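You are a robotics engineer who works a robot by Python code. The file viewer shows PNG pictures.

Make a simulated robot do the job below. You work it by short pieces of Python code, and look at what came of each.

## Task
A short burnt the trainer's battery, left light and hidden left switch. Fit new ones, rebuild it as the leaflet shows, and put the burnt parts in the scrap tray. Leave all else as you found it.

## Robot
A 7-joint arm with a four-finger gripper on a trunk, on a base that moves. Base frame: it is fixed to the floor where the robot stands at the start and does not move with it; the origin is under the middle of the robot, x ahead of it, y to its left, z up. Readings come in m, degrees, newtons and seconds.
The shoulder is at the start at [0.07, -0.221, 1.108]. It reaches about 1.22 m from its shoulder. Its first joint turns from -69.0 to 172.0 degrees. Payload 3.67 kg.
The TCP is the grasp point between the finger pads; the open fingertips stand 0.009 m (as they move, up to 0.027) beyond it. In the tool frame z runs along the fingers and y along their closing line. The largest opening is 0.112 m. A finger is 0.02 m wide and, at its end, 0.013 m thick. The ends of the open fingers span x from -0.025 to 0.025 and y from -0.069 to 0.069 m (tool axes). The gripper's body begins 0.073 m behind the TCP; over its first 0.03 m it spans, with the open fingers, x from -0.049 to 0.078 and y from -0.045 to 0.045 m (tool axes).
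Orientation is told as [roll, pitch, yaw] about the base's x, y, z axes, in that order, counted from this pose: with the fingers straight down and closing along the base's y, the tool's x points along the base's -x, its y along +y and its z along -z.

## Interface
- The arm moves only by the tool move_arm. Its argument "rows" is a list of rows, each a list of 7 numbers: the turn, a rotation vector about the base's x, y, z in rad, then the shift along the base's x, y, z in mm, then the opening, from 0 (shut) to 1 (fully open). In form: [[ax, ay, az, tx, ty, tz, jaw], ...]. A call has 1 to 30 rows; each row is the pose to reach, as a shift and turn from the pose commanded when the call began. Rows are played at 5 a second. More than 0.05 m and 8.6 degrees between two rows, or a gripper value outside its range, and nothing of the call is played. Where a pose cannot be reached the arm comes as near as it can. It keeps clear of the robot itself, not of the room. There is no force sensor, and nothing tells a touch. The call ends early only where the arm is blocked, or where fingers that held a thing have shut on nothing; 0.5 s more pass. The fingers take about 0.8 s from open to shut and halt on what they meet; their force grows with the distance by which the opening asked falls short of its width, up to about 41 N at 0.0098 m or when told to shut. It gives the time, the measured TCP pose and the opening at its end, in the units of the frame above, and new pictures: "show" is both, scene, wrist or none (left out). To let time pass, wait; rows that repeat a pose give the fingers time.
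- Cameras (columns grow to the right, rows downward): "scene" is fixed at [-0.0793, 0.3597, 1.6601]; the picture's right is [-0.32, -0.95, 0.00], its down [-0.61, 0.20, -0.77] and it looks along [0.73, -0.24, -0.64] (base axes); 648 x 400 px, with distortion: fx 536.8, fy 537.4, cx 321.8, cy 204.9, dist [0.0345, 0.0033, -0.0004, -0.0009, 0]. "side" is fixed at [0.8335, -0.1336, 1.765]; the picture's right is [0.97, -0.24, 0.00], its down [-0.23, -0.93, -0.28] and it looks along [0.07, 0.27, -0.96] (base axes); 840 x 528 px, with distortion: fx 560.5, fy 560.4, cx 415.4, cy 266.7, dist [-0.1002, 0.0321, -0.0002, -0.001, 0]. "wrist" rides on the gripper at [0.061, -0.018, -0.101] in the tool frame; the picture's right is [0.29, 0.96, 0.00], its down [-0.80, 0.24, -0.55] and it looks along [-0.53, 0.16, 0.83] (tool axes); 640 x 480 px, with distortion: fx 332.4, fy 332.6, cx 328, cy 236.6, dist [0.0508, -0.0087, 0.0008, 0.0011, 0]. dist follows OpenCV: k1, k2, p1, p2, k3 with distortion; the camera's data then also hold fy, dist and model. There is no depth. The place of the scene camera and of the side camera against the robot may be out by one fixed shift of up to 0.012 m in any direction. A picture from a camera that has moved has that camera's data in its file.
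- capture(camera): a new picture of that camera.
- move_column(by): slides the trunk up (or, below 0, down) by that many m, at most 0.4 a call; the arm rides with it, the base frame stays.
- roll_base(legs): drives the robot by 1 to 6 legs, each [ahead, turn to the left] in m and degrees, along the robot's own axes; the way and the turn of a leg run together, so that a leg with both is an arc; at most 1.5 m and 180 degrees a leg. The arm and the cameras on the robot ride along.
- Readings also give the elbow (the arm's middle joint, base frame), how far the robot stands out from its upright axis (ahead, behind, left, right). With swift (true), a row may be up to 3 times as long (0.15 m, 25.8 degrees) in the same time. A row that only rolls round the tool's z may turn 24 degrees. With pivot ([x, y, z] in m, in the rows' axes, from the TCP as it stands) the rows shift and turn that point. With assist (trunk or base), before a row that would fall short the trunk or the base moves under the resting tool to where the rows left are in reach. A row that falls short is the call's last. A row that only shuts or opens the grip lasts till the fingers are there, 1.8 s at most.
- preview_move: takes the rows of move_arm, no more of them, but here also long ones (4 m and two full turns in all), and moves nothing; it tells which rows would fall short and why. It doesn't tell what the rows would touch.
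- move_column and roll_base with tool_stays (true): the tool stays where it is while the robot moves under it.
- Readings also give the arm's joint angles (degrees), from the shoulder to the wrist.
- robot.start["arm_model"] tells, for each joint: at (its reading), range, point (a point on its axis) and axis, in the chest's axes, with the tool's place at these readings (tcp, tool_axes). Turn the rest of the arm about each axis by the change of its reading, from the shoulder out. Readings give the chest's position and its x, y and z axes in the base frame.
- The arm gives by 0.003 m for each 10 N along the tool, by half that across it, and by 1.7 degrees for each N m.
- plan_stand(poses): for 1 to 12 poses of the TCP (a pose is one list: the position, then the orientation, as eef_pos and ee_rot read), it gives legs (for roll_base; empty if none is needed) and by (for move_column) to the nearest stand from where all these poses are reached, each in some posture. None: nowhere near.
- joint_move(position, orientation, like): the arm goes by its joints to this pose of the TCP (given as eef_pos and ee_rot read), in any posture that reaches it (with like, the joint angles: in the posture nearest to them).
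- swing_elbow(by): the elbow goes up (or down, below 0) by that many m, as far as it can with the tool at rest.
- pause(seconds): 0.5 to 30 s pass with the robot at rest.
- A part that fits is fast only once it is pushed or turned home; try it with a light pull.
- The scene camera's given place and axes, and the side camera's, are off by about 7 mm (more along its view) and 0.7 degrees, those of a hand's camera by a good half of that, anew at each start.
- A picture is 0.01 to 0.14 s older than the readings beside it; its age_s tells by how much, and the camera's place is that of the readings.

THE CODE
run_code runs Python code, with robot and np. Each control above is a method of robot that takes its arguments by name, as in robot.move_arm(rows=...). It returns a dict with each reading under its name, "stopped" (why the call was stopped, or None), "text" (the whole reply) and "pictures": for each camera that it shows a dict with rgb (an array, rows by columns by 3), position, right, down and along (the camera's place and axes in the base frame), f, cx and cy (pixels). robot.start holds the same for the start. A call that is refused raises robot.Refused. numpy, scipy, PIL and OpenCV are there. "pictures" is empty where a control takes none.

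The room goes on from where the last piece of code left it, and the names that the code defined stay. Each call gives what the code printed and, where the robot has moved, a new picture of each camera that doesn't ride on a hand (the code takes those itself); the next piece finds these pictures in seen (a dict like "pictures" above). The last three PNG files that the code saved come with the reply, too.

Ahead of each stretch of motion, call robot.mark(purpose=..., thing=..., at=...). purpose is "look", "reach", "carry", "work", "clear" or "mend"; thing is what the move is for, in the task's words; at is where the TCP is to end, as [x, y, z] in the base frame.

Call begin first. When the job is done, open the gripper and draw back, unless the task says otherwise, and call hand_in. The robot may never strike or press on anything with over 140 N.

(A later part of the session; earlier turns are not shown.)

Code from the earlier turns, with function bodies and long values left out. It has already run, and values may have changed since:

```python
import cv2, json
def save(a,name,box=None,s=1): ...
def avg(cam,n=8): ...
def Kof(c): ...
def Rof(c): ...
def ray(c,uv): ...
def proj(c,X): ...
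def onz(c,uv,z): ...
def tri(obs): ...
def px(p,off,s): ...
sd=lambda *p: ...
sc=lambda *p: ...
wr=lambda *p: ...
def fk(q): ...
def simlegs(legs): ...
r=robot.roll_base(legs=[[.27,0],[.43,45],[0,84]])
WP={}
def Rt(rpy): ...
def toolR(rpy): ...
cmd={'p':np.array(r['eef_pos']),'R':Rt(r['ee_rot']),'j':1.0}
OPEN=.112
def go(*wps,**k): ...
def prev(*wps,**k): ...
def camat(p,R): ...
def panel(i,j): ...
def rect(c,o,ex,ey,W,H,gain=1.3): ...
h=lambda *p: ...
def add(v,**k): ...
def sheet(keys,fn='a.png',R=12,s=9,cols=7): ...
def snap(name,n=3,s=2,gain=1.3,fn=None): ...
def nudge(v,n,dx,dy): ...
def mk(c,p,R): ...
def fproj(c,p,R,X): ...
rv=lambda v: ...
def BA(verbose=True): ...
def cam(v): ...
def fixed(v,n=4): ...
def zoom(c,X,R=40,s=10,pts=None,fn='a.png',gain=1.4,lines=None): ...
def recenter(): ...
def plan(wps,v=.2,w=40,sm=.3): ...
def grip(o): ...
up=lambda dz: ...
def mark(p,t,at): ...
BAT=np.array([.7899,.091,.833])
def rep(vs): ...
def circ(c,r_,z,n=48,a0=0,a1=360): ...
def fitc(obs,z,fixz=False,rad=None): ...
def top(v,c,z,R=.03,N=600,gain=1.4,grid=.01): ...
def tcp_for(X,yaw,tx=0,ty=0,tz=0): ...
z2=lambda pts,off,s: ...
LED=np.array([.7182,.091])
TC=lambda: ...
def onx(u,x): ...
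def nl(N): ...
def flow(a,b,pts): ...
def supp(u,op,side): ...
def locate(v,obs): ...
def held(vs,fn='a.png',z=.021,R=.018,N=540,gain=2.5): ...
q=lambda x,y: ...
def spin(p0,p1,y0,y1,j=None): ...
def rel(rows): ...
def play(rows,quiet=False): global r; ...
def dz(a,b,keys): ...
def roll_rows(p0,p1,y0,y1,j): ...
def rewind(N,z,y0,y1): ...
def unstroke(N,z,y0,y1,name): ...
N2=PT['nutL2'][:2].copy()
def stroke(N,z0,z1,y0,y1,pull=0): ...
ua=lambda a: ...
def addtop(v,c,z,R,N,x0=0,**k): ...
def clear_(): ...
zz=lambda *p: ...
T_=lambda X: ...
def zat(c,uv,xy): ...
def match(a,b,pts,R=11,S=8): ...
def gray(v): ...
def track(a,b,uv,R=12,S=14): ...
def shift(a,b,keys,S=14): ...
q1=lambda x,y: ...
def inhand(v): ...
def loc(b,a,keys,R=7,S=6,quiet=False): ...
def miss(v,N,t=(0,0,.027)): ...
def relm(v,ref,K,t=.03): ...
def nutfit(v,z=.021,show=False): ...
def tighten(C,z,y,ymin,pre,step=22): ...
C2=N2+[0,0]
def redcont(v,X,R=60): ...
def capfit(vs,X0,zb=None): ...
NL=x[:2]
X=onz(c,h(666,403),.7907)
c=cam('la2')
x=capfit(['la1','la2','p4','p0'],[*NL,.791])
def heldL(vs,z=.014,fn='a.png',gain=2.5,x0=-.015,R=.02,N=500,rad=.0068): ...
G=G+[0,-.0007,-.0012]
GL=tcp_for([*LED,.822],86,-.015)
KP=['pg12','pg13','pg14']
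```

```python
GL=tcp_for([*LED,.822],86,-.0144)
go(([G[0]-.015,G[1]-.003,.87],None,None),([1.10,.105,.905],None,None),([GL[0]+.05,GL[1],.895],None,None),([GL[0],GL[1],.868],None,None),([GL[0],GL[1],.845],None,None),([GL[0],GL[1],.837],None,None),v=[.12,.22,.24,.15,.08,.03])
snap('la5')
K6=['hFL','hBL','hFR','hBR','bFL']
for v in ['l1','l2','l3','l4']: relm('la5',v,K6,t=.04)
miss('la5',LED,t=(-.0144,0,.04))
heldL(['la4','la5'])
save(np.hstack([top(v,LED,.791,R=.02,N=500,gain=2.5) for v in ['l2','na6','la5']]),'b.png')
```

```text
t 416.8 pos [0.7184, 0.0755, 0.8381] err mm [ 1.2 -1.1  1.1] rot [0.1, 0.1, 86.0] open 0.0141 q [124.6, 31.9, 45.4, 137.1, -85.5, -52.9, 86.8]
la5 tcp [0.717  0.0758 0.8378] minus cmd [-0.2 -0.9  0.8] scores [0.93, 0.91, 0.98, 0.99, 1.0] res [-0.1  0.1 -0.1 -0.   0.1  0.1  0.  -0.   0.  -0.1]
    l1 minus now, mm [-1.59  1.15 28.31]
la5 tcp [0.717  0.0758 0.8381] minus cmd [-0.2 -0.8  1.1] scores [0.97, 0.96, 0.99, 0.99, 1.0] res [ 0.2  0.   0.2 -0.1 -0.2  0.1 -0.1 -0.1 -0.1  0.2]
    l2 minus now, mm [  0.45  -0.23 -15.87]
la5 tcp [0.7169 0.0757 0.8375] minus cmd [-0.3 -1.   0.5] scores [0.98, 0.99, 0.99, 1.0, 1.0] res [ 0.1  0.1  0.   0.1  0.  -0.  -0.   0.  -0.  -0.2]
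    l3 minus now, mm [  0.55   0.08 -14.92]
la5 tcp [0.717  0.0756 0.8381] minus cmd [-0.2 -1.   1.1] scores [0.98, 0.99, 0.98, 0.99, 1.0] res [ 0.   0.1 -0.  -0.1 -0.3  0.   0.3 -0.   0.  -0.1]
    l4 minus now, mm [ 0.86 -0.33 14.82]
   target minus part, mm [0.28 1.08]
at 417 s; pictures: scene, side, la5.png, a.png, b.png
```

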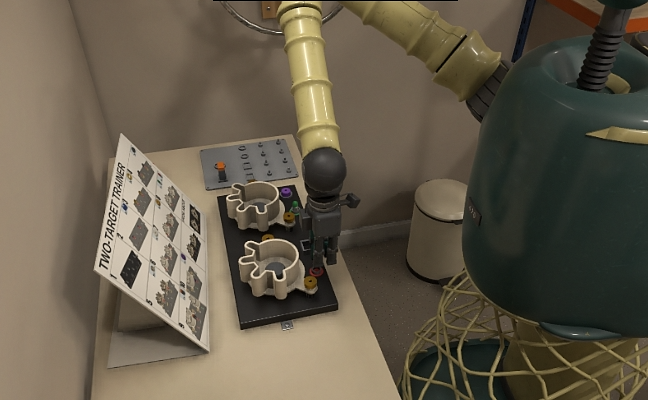

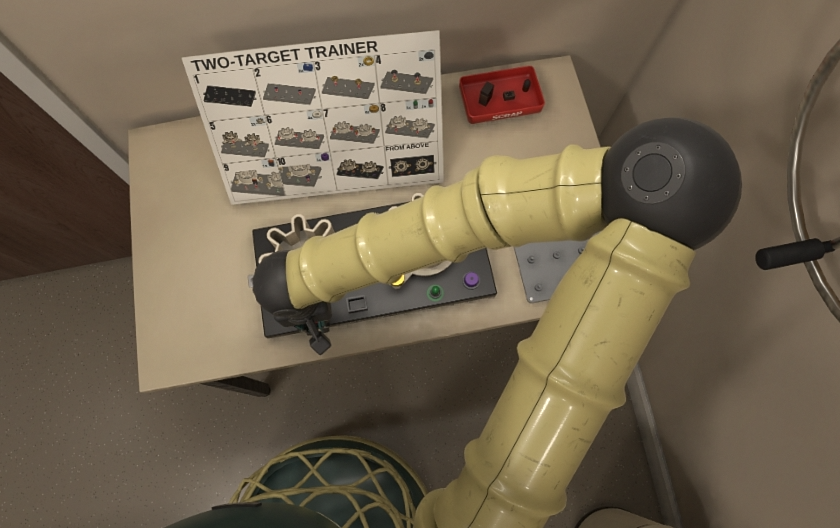

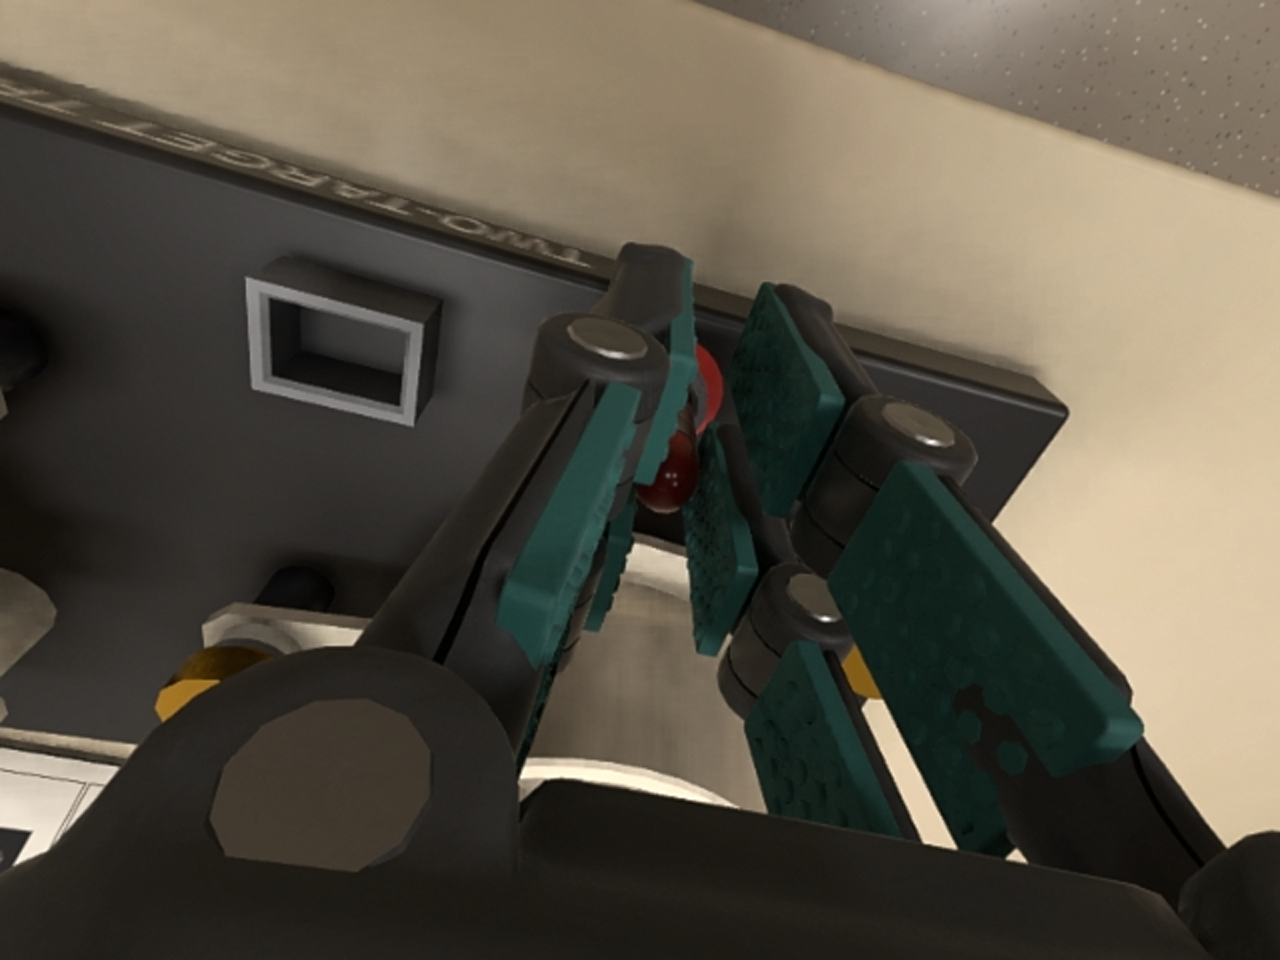

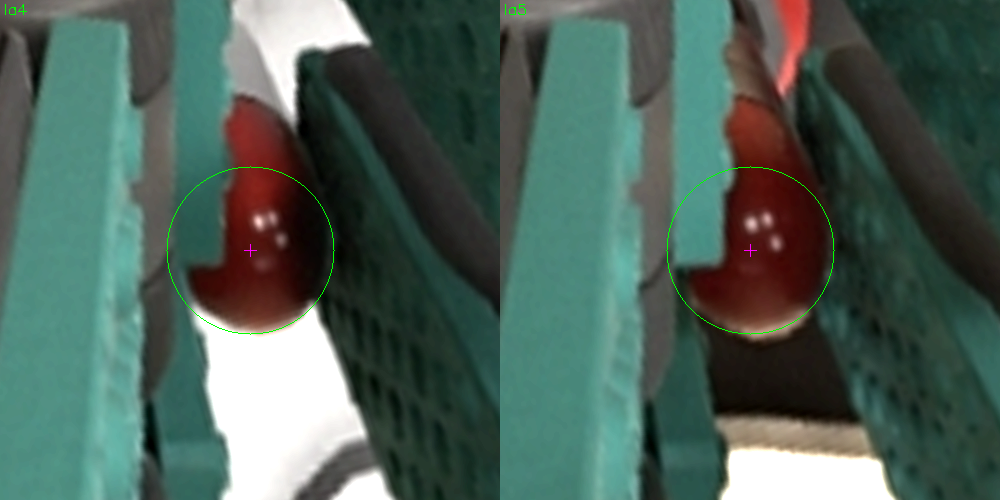

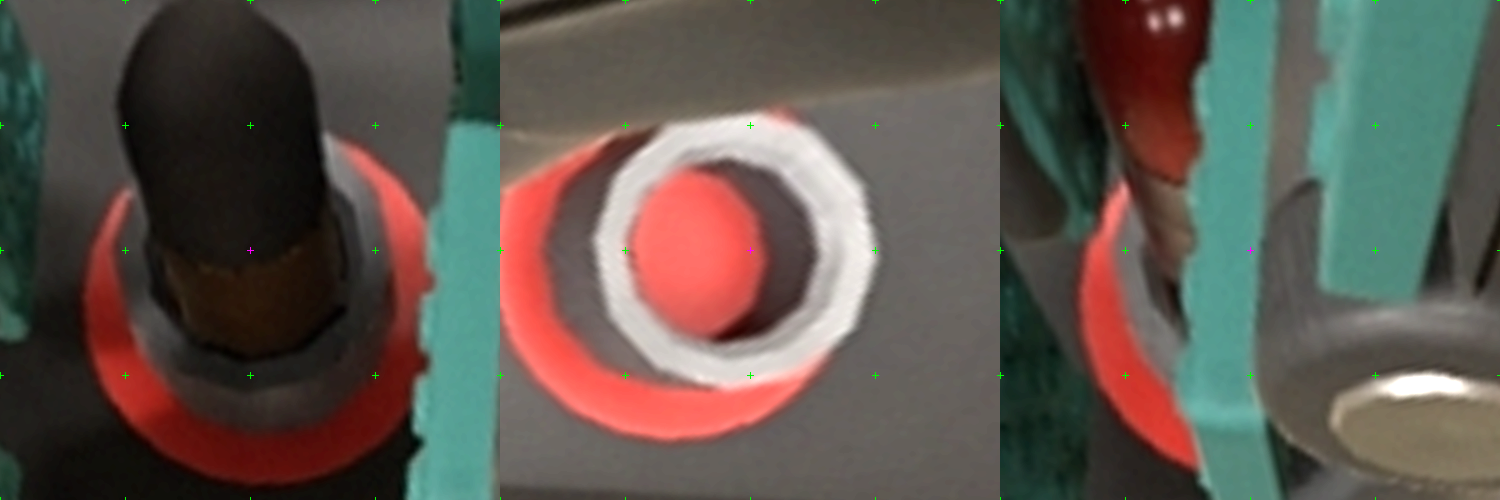

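```python
CL=GL[:2]+[.0003,.0005]
go(([*CL,.833],None,None),([*CL,.823],None,None),v=[.012,.02])
snap('la6',s=1,fn='w.png');relm('la6','l3',K6,t=.04);miss('la6',LED,t=(-.0144,0,.04))
heldL(['l3','la5','la6'])
```

```text
t 418.1 pos [0.7173, 0.0778, 0.8231] err mm [-0.2  0.7  0.1] rot [0.4, 0.2, 86.1] open 0.0141 q [123.4, 31.4, 44.2, 136.8, -87.6, -51.7, 87.6]
la6 tcp [0.7177 0.0771 0.8222] minus cmd [ 0.2 -0.1 -0.8] scores [0.99, 0.99, 0.99, 0.99, 1.0] res [-0.1  0.1 -0.2 -0.2  0.1 -0.   0.   0.2  0.1 -0.1]
    l3 minus now, mm [-0.15 -1.36  0.3 ]
   target minus part, mm [-0.3 -0.4]
at 418 s; pictures: scene, side, w.png, a.png
```

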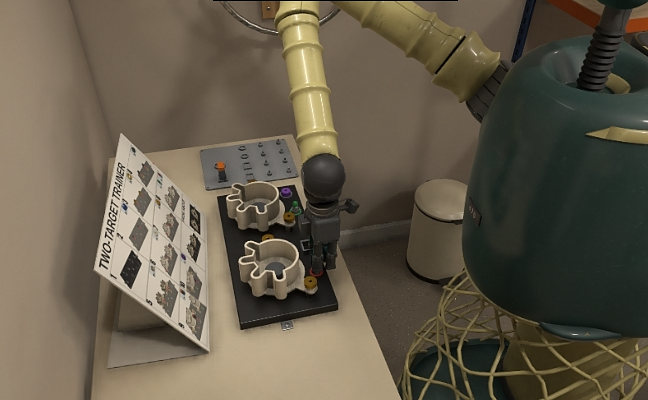

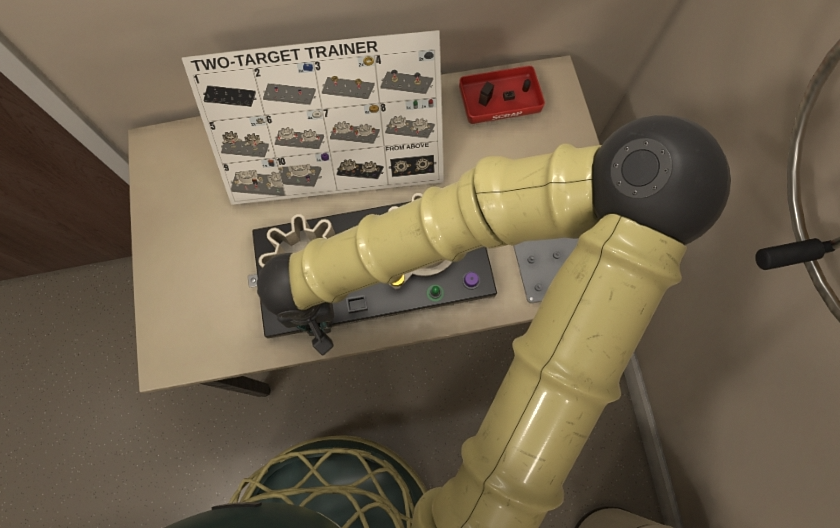

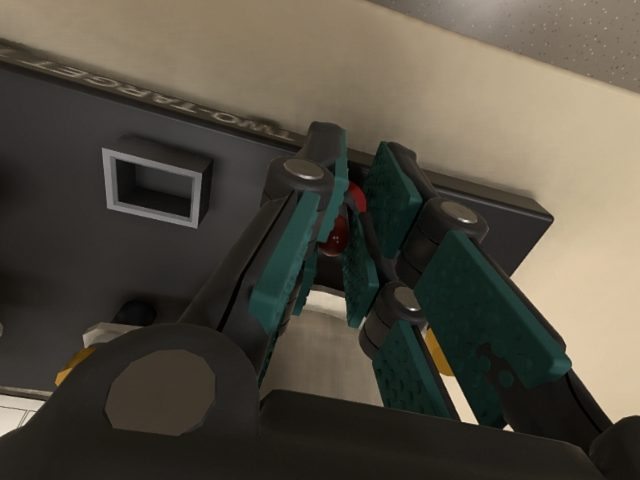

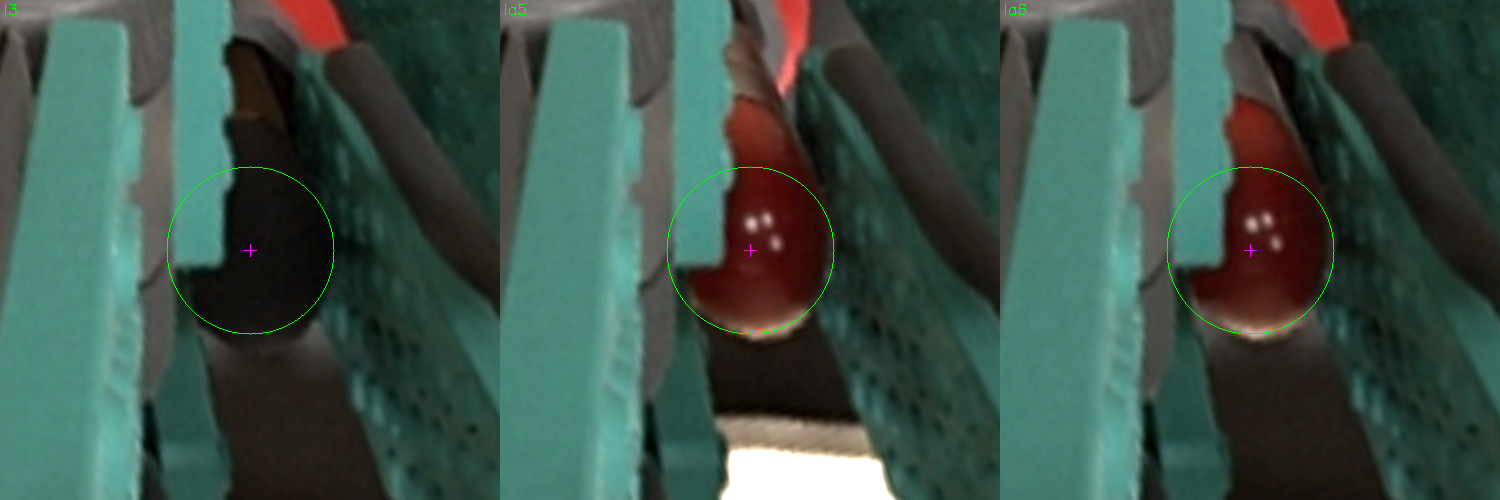

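```python
mark('work','new left light',[*CL,.822])
CL=CL+[-.0002,-.0003]
go(([*CL,.8163],None,None),v=[.015]);snap('la7',s=1,fn='w.png');e=relm('la7','la6',K6,t=.04)
zs=.8226-e[2];print('seated z',zs)
go(([*CL,zs+.0017],None,None),v=[.015]);snap('la8',s=1,fn='w.png');relm('la8','la6',K6,t=.04);relm('la8','la7',K6,t=.04)
heldL(['la6','la7','la8'])
```

```text
t 419.1 pos [0.7174, 0.0761, 0.8208] err mm [ 0.1 -0.7  4.5] rot [0.2, -0.4, 86.0] open 0.0141 q [123.4, 31.0, 44.1, 136.9, -88.5, -51.5, 88.6]
la7 tcp [0.7169 0.0771 0.8212] minus cmd [-0.4  0.3  4.9] scores [0.99, 0.99, 0.99, 0.99, 1.0] res [ 0.1  0.1  0.1 -0.1 -0.5  0.1  0.3 -0.  -0.  -0.1]
    la6 minus now, mm [ 0.74 -0.36  1.06]
seated z 0.8215407235129282
t 420.1 pos [0.7174, 0.0764, 0.821] err mm [ 0.1 -0.4 -2.2] rot [0.2, 0.2, 86.0] open 0.0141 q [123.1, 31.2, 44.5, 136.6, -87.5, -52.0, 87.8]
la8 tcp [0.717  0.0774 0.8213] minus cmd [-0.3  0.5 -1.9] scores [0.99, 0.99, 1.0, 1.0, 1.0] res [ 0.1  0.1  0.1  0.  -0.1 -0.  -0.1 -0.1 -0.1 -0.1]
    la6 minus now, mm [ 0.64 -0.24  0.94]
la8 tcp [0.717  0.0774 0.8213] minus cmd [-0.3  0.5 -1.9] scores [1.0, 1.0, 1.0, 1.0, 1.0] res [ 0.1  0.1  0.1  0.  -0.1 -0.  -0.1 -0.1 -0.1 -0.1]
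    la7 minus now, mm [-0.1   0.12 -0.12]
at 420 s; pictures: scene, side, w.png, a.png
```

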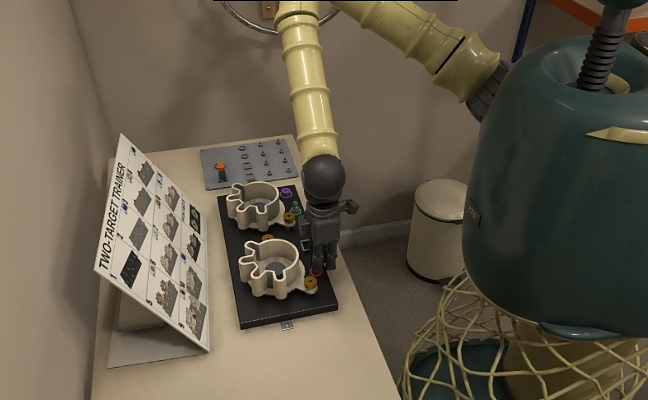

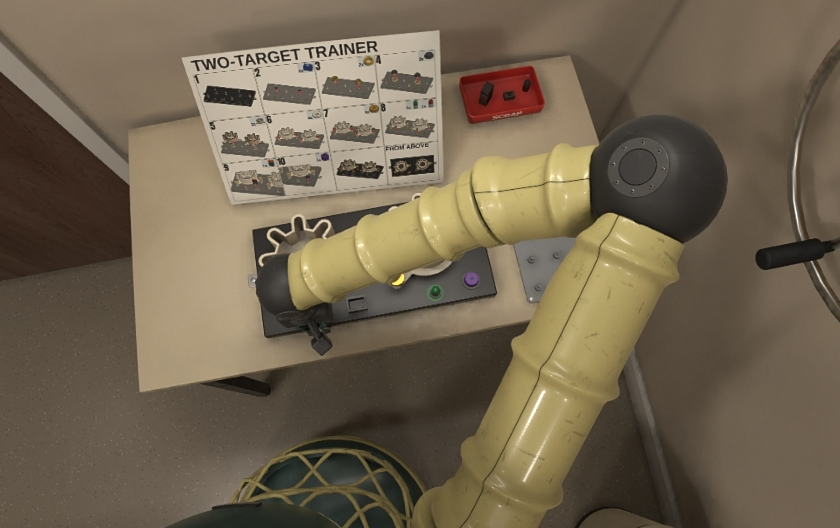

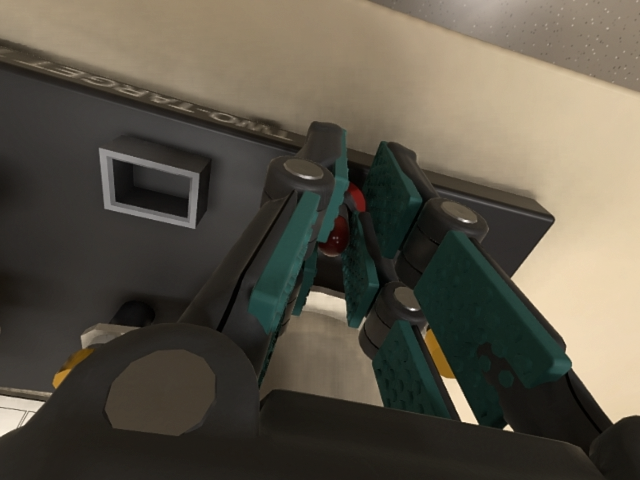

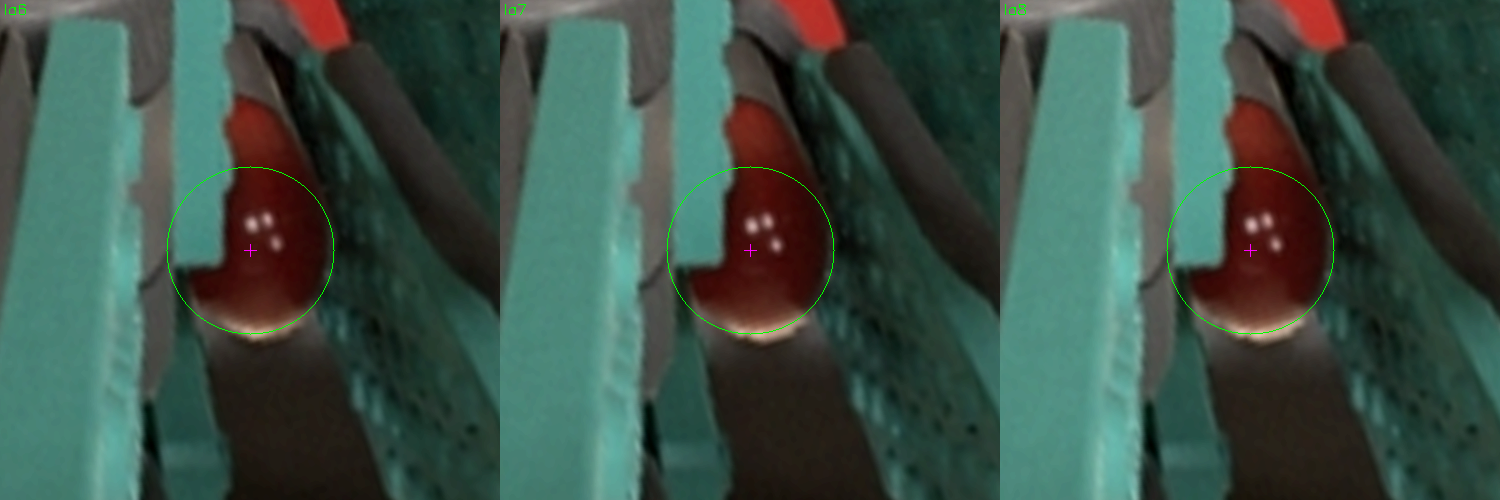

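```python
mark('clear','new left light',[*CL,.88])
grip(.031);snap('la9',s=1,fn='w.png');relm('la9','l2',K6,t=.04)
NB=np.array([1.1467,.227]);T=[]
for v in WP:
    try: c=cam(v)
    except Exception: continue
    X=np.array([*NB,.80]);u=proj(c,X)[0];d=np.linalg.norm(X-c['position'])
    if 10<u[0]<630 and 10<u[1]<470 and d<.33 and (X-c['position'])@c['along']>0: T.append((v,u,d))
print(T)
I=[]
for v,u,d in T[:8]:
    t=zoom(cam(v),[*NB,.79],R=66,s=3,fn=None,gain=1.5);cv2.putText(t,v,(3,14),0,.5,(0,255,0),1);I.append(t)
while len(I)<8: I.append(I[0]*0)
save(np.vstack([np.hstack(I[:4]),np.hstack(I[4:])]),'a.png')
save(np.clip(WP['leaf']['rgb']*1.1,0,255).astype(np.uint8),'b.png',None,2)
save(np.hstack([top(v,LED,.807,R=.02,N=500,gain=2.5) for v in ['l2','la9']]),'c.png')
```

```text
t 420.7 pos [0.7167, 0.079, 0.8233] err mm [-0.6  2.2  0.1] rot [0.2, 0.3, 86.0] open 0.0305 q [123.1, 31.3, 44.6, 136.6, -87.3, -52.1, 87.6]
la9 tcp [0.7165 0.0779 0.8229] minus cmd [-0.8  1.1 -0.3] scores [0.98, 0.98, 0.99, 0.99, 1.0] res [ 0.1 -0.   0.1  0.1 -0.  -0.  -0.   0.  -0.  -0. ]
    l2 minus now, mm [ 1.06 -2.24 -0.72]
[('t1', array([346.2935, 236.2804]), np.float64(0.28082112571845885)), ('t3', array([400.2062, 364.7959]), np.float64(0.2407711243633223)), ('p0', array([299.9164, 252.4436]), np.float64(0.2239664512282424)), ('p1', array([230.7809, 401.298 ]), np.float64(0.2604147422302627)), ('p2', array([123.5363, 396.1293]), np.float64(0.2510904687861517)), ('p3', array([112.9806, 437.508 ]), np.float64(0.24241699720188925)), ('p4', array([111.4396, 438.5177]), np.float64(0.24232378087792122)), ('p5', array([139.6214, 386.8175]), np.float64(0.25624167446966517)), ('la1', array([441.6901, 345.9424]), np.float64(0.2274018873298869)), ('la2', array([461.1658, 399.9595]), np.float64(0.20810527899932918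)), ('la3', array([460.9891, 401.9407]), np.float64(0.20792396982127026)), ('la4', array([445.4894, 353.51  ]), np.float64(0.22376762068287218))]
at 421 s; pictures: scene, side, a.png, b.png, c.png
```

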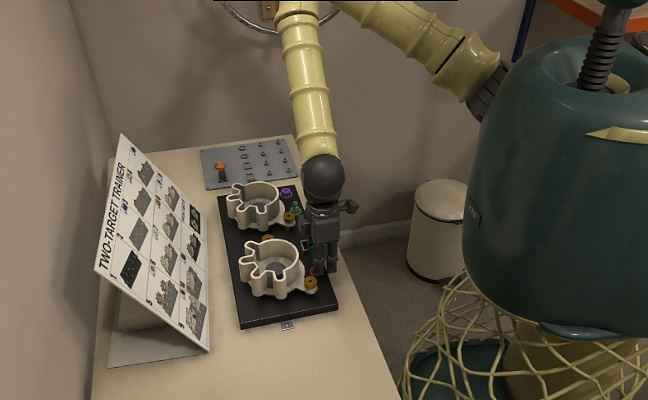

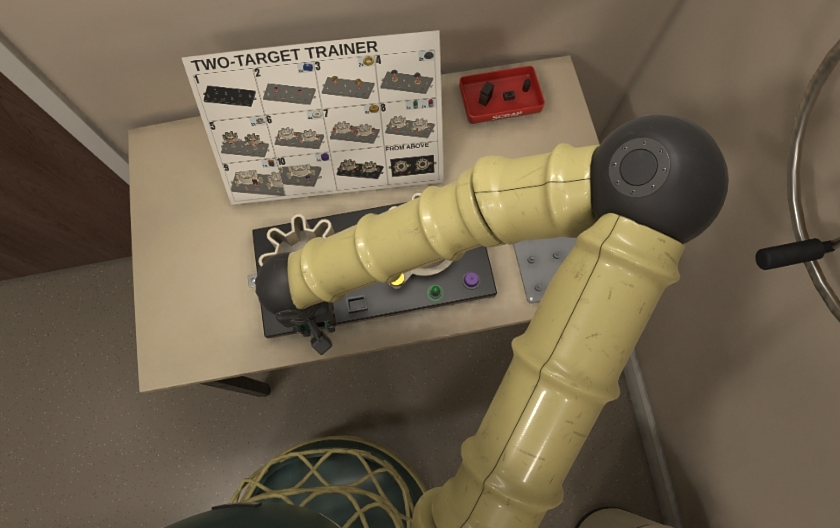

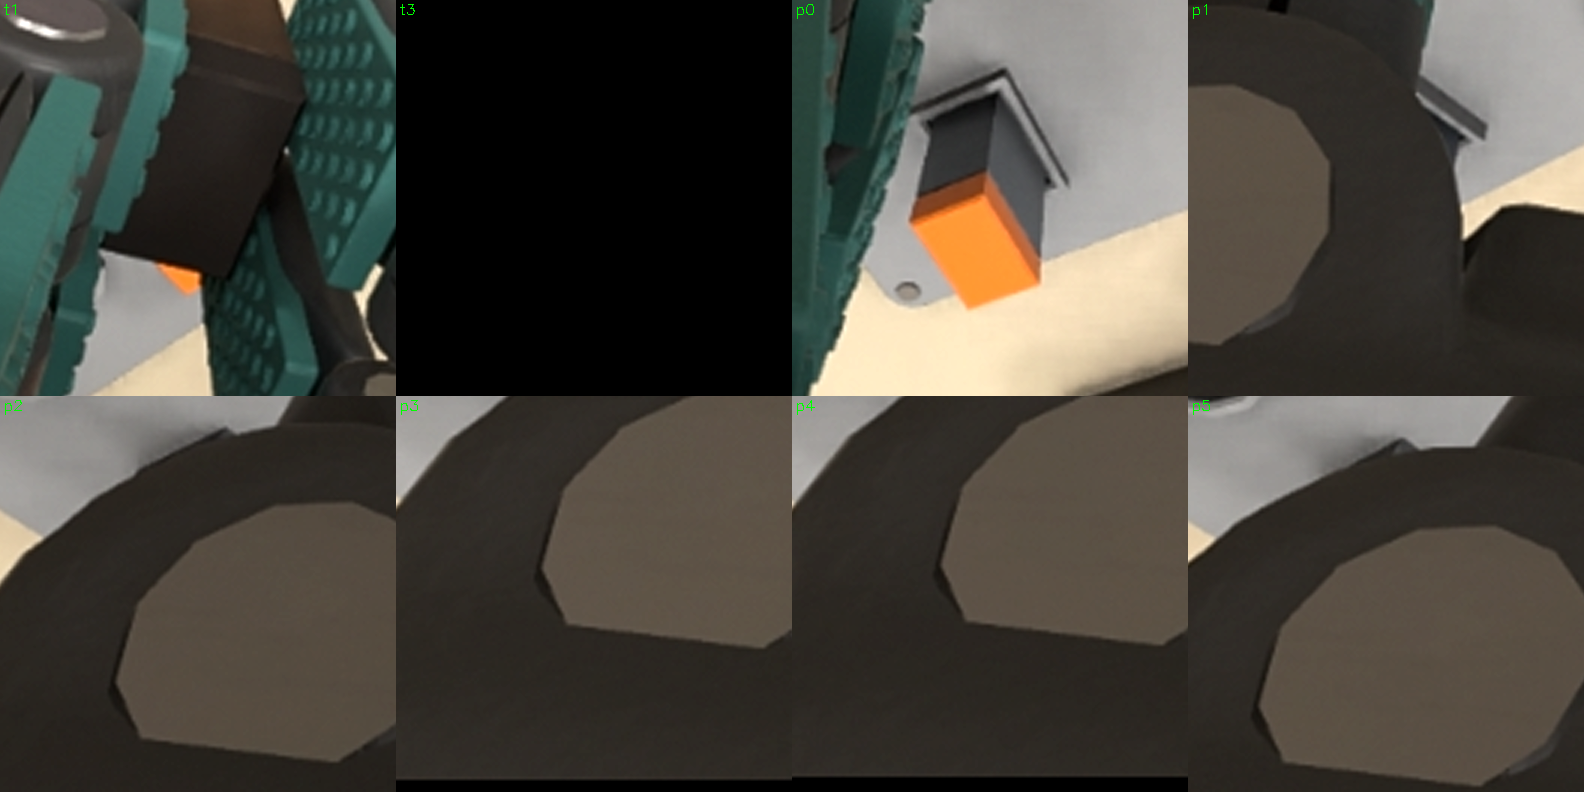

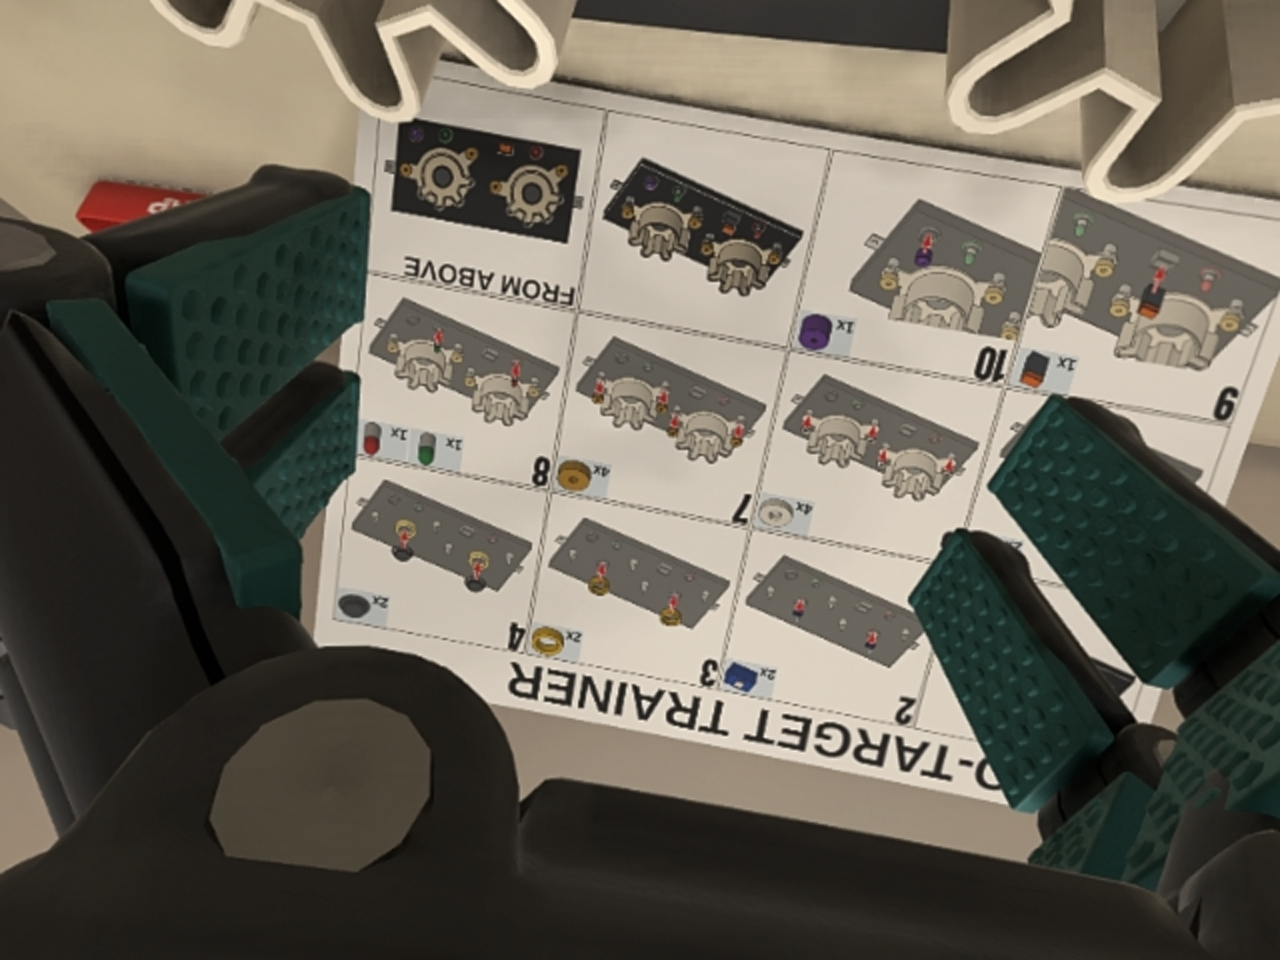

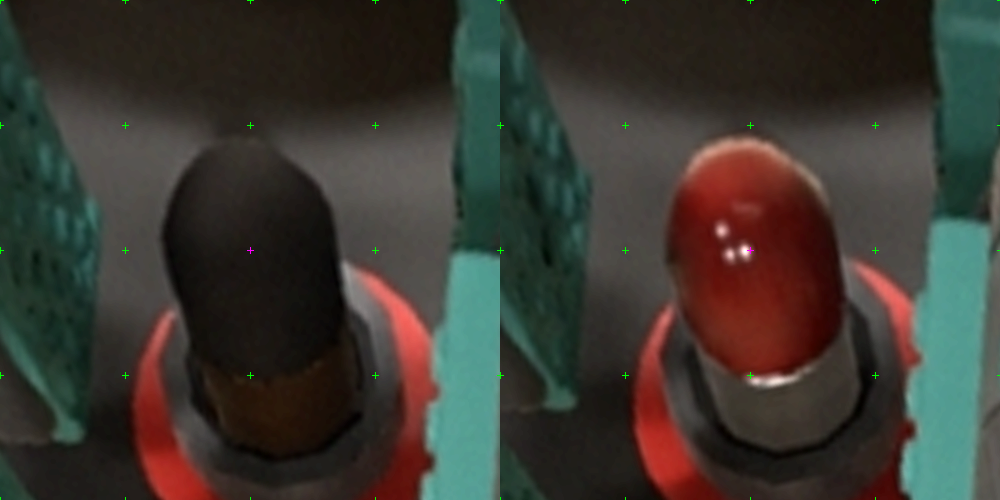

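```python
c=cam('p0');u=proj(c,[*NB,.79])[0];x0,y0=int(u[0]-66),int(u[1]-66)
Q=np.array([onz(c,np.array([(a-792-1)/3+x0,(b-1)/3+y0]),.8115) for a,b in [(911,222),(985,193),(1040,285),(970,309)]]);print(Q,Q.mean(0))
NB=Q.mean(0)[:2];ZB=.817
go((up(.035),None,None),v=[.1])
mark('reach','new battery',[*NB,ZB])
go((up(.015),None,None),([.78,.085,.91],75,None),([NB[0]-.04,NB[1]-.015,.91],3,.045),([*NB,.885],-3.6,.045),([*NB,.856],-3.6,.045),v=[.12,.2,.22,.15,.1],w=42)
clear_();snap('ba1')
save(top('ba1',NB,.8115,R=.025,N=750),'b.png')
```

```text
[[1.1626 0.2359 0.8115]
 [1.1616 0.2185 0.8115]
 [1.1352 0.2204 0.8115]
 [1.1365 0.2375 0.8115]] [1.149  0.2281 0.8115]
t 422.0 pos [0.7169, 0.0776, 0.8599] err mm [-0.4  0.8  1.7] rot [0.2, 0.2, 86.0] open 0.0305 q [126.6, 32.8, 46.6, 137.2, -82.0, -54.1, 84.7]
t 425.6 pos [1.1488, 0.2291, 0.8553] err mm [-0.2  1.  -0.7] rot [0.1, 0.3, -3.7] open 0.0427 q [133.8, 58.7, 26.8, 102.1, -72.1, -63.5, 111.4]
forearm axis to handle 0.179 t 0.4 elbow [ 1.2463 -0.1996  1.2789]
at 426 s; pictures: scene, side, ba1.png, b.png
```

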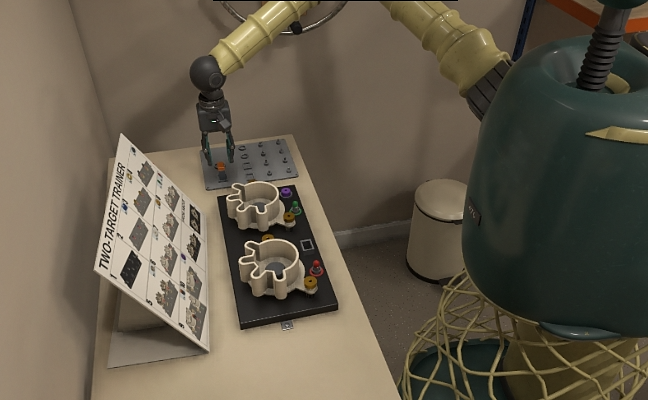

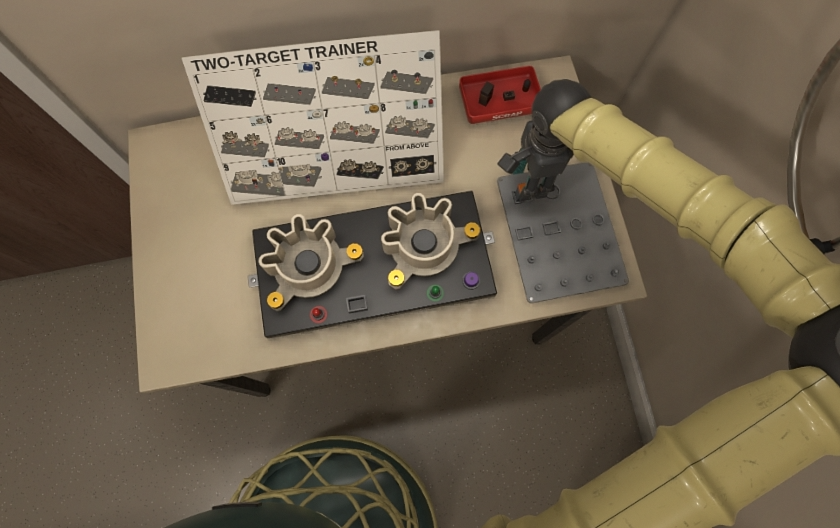

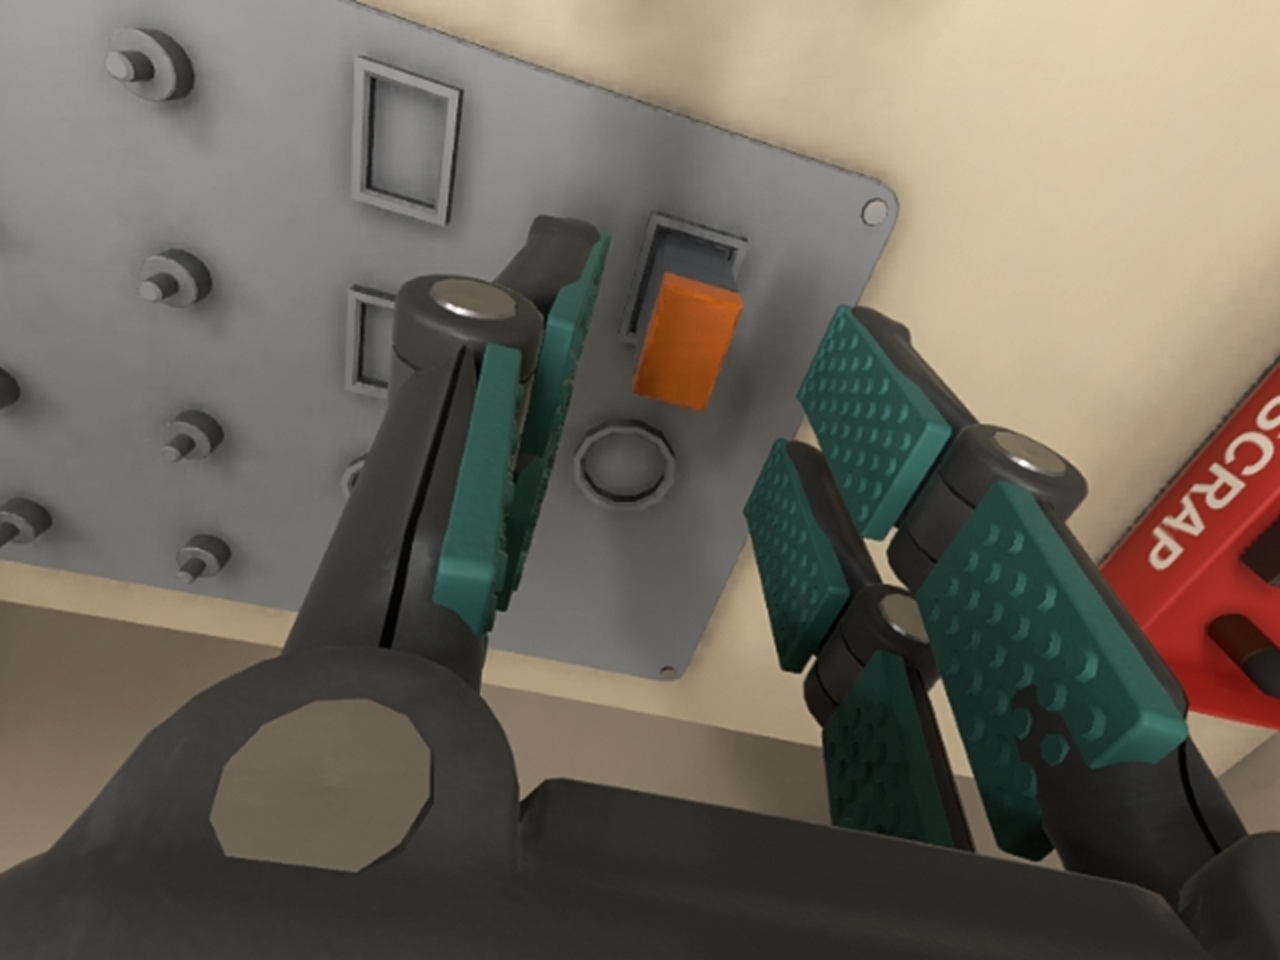

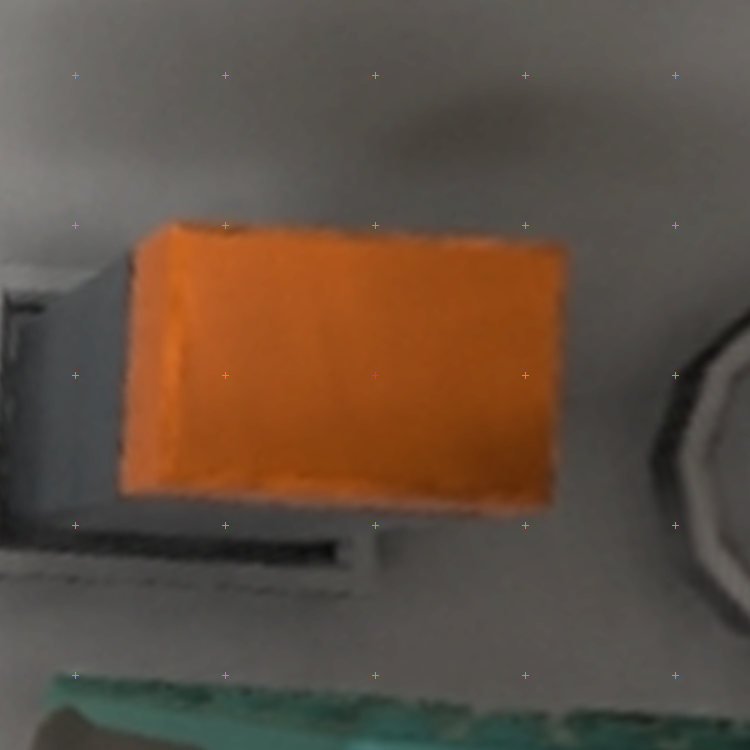

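```python
P=NB+[-.0006,.0006]
go(([*P,.826],None,.032),([*P,ZB],None,None),v=[.09,.04])
grip(0);snap('ba2',s=1,fn='w.png')
assert .016<r['opening']<.0195
mark('carry','new battery',[*BAT,.833])
go((up(.03),None,None),v=[.08]);snap('ba3',s=1,fn='w.png')
held(['b3','ba2','ba3'],z=.006,R=.024,gain=2.5)
save(np.hstack([np.clip(WP[v]['rgb']*1.5,0,255).astype(np.uint8) for v in ['b3','b4']]),'b.png')
```

```text
t 427.0 pos [1.1494, 0.2299, 0.8161] err mm [ 1.   1.2 -0.9] rot [0.1, 0.3, -3.7] open 0.0333 q [129.8, 58.0, 26.6, 101.4, -73.2, -59.8, 111.9]
t 427.8 pos [1.1491, 0.2304, 0.8165] err mm [ 0.7  1.7 -0.5] rot [0.0, 0.5, -3.6] open 0.0178 q [129.8, 57.9, 26.7, 101.4, -73.2, -59.8, 111.8]
t 428.9 pos [1.1482, 0.2303, 0.8469] err mm [-0.2  1.6 -0.1] rot [0.0, 0.5, -3.7] open 0.0178 q [132.9, 58.5, 26.8, 102.1, -72.3, -62.5, 111.6]
at 429 s; pictures: scene, side, w.png, a.png, b.png
```

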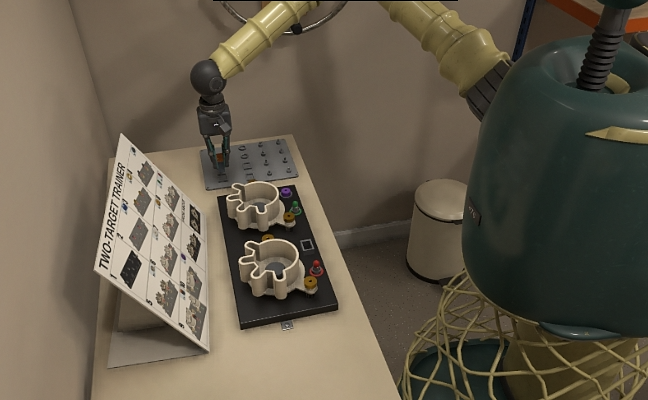

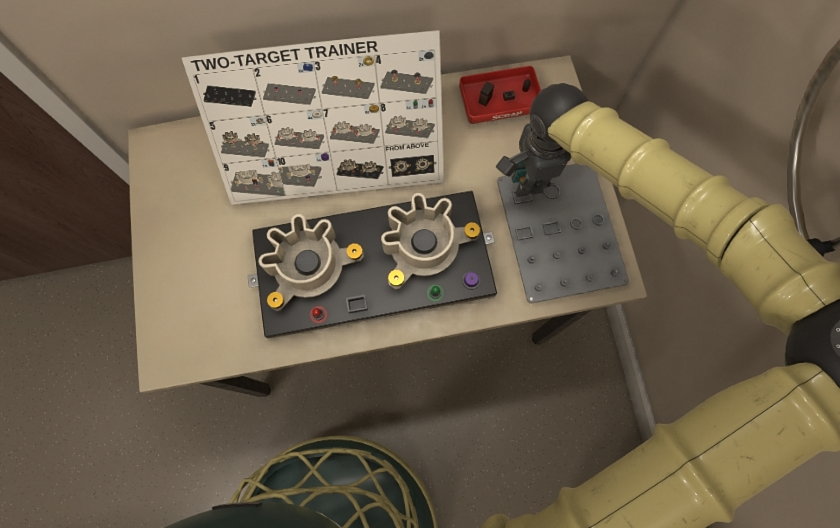

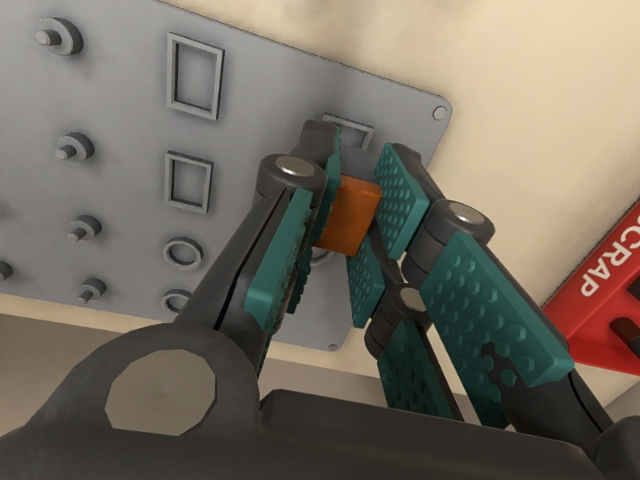

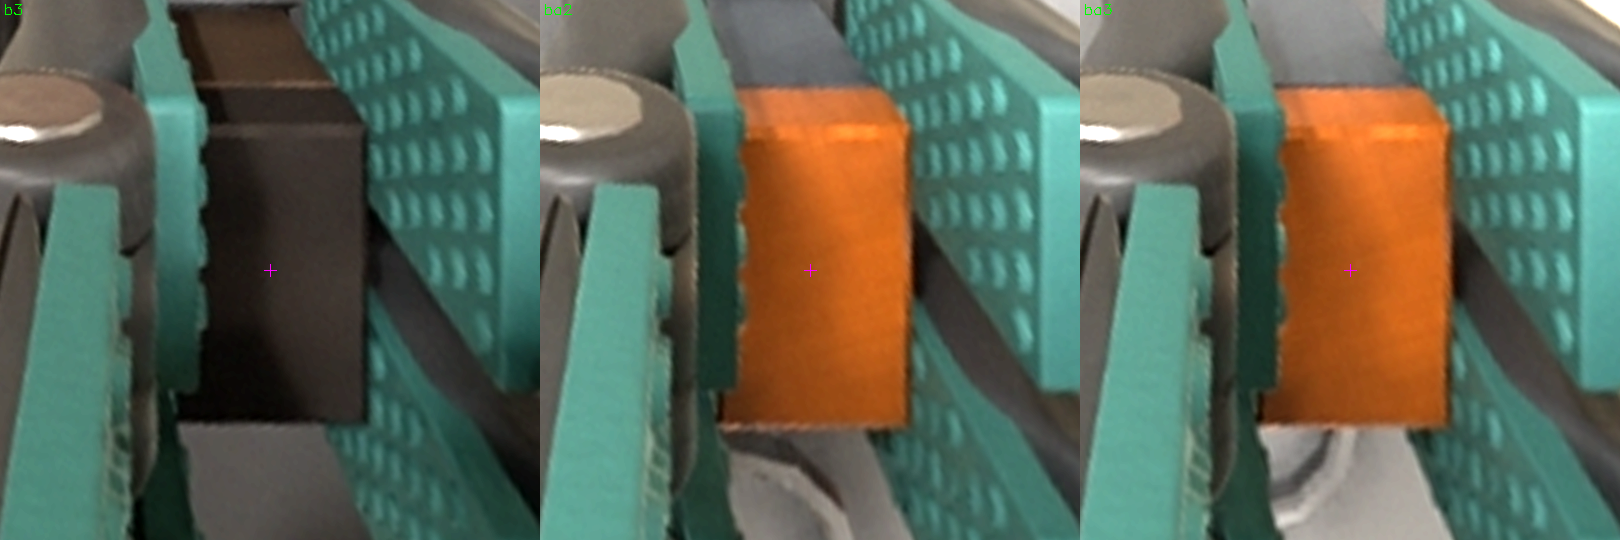

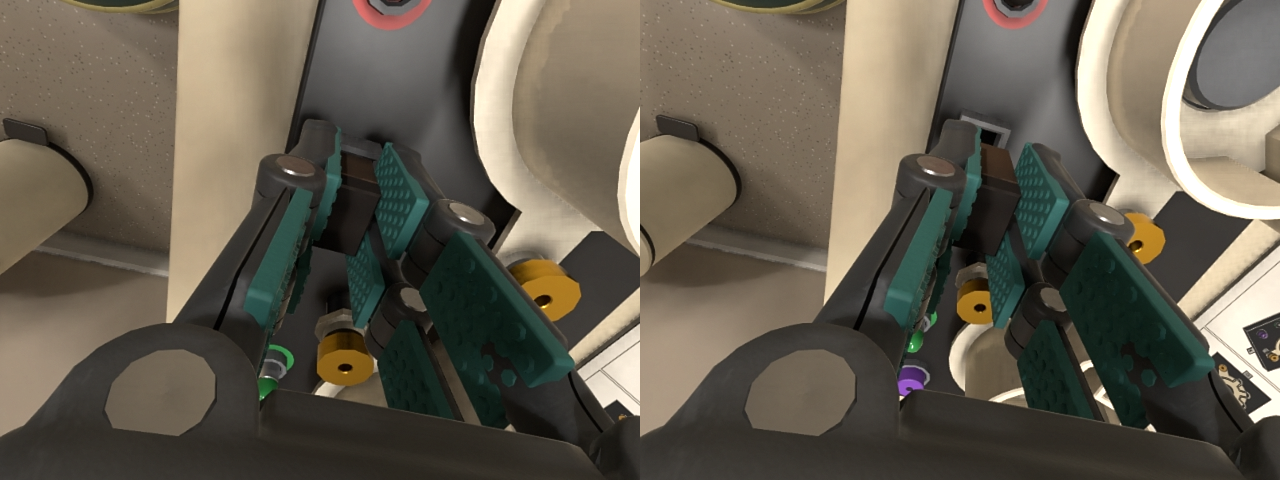

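```python
CB=BAT+[0,0]
go(([P[0]-.01,P[1]-.005,.89],None,None),([1.06,.185,.935],None,None),([CB[0]+.05,CB[1]+.008,.93],None,None),([*CB,.90],None,None),([*CB,.866],None,None),([*CB,.857],None,None),v=[.14,.2,.2,.14,.09,.03])
snap('ba4')
K7=['nutR1',[*N2,.8268],list(onz(cam('b3'),np.array([390,24.]),.781)),list(onz(cam('b3'),np.array([283,352.]),.781)),list(onz(cam('b3'),np.array([516,208.]),.8072))]
for v in ['b3','b4']: relm('ba4',v,K7,t=.05);miss('ba4',BAT,t=(0,0,.05))
save(np.hstack([top(v,BAT,.7977,R=.025,N=500,gain=2.5) for v in ['l2','b4','ba4']]),'b.png')
```

```text
Traceback (most recent call last):
  File "code128", line 2, in <module>
    CB=BAT+[0,0]
       ~~~^~~~~~
ValueError: operands could not be broadcast together with shapes (3,) (2,)
at 429 s; pictures: none, as the robot has not moved
```

```python
print(BAT);B2=np.array(BAT[:2]);CB=B2.copy()
mark('carry','new battery',[*B2,.833])
go(([P[0]-.01,P[1]-.005,.89],None,None),([1.06,.185,.935],None,None),([CB[0]+.05,CB[1]+.008,.93],None,None),([*CB,.90],None,None),([*CB,.866],None,None),([*CB,.857],None,None),v=[.14,.2,.2,.14,.09,.03])
snap('ba4')
K7=['nutR1',[*N2,.8268],list(onz(cam('b3'),np.array([390,24.]),.781)),list(onz(cam('b3'),np.array([283,352.]),.781)),list(onz(cam('b3'),np.array([516,208.]),.8072))]
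for v in ['b3','b4']: relm('ba4',v,K7,t=.05);miss('ba4',B2,t=(0,0,.05))
save(np.hstack([top(v,B2,.7977,R=.025,N=500,gain=2.5) for v in ['l2','b4','ba4']]),'b.png')
```

```text
[0.7899 0.091  0.833 ]
t 432.7 pos [0.7916, 0.0918, 0.8577] err mm [1.7 0.8 0.7] rot [0.1, 0.3, -3.7] open 0.0178 q [133.8, 36.6, 34.8, 136.0, -80.1, -49.3, 163.1]
ba4 tcp [0.7907 0.0918 0.8572] minus cmd [0.8 0.8 0.2] scores [0.86, 0.86, 0.99, 0.87, 1.0] res [ 0.1 -0.   0.8 -0.2  0.1  0.1 -0.6  0.  -0.4  0. ]
    b3 minus now, mm [ -0.49  -0.36 -24.71]
   target minus part, mm [-0.52 -0.76]
ba4 tcp [0.7905 0.0916 0.8575] minus cmd [0.6 0.6 0.5] scores [0.93, 0.81, 0.97, 0.36, 1.0] res [ 0.1  0.   0.4 -0.  -0.1  0.1 -0.2 -0.1]
    b4 minus now, mm [-1.85  0.68 15.6 ]
   target minus part, mm [-0.29 -0.56]
at 433 s; pictures: scene, side, ba4.png, b.png
```

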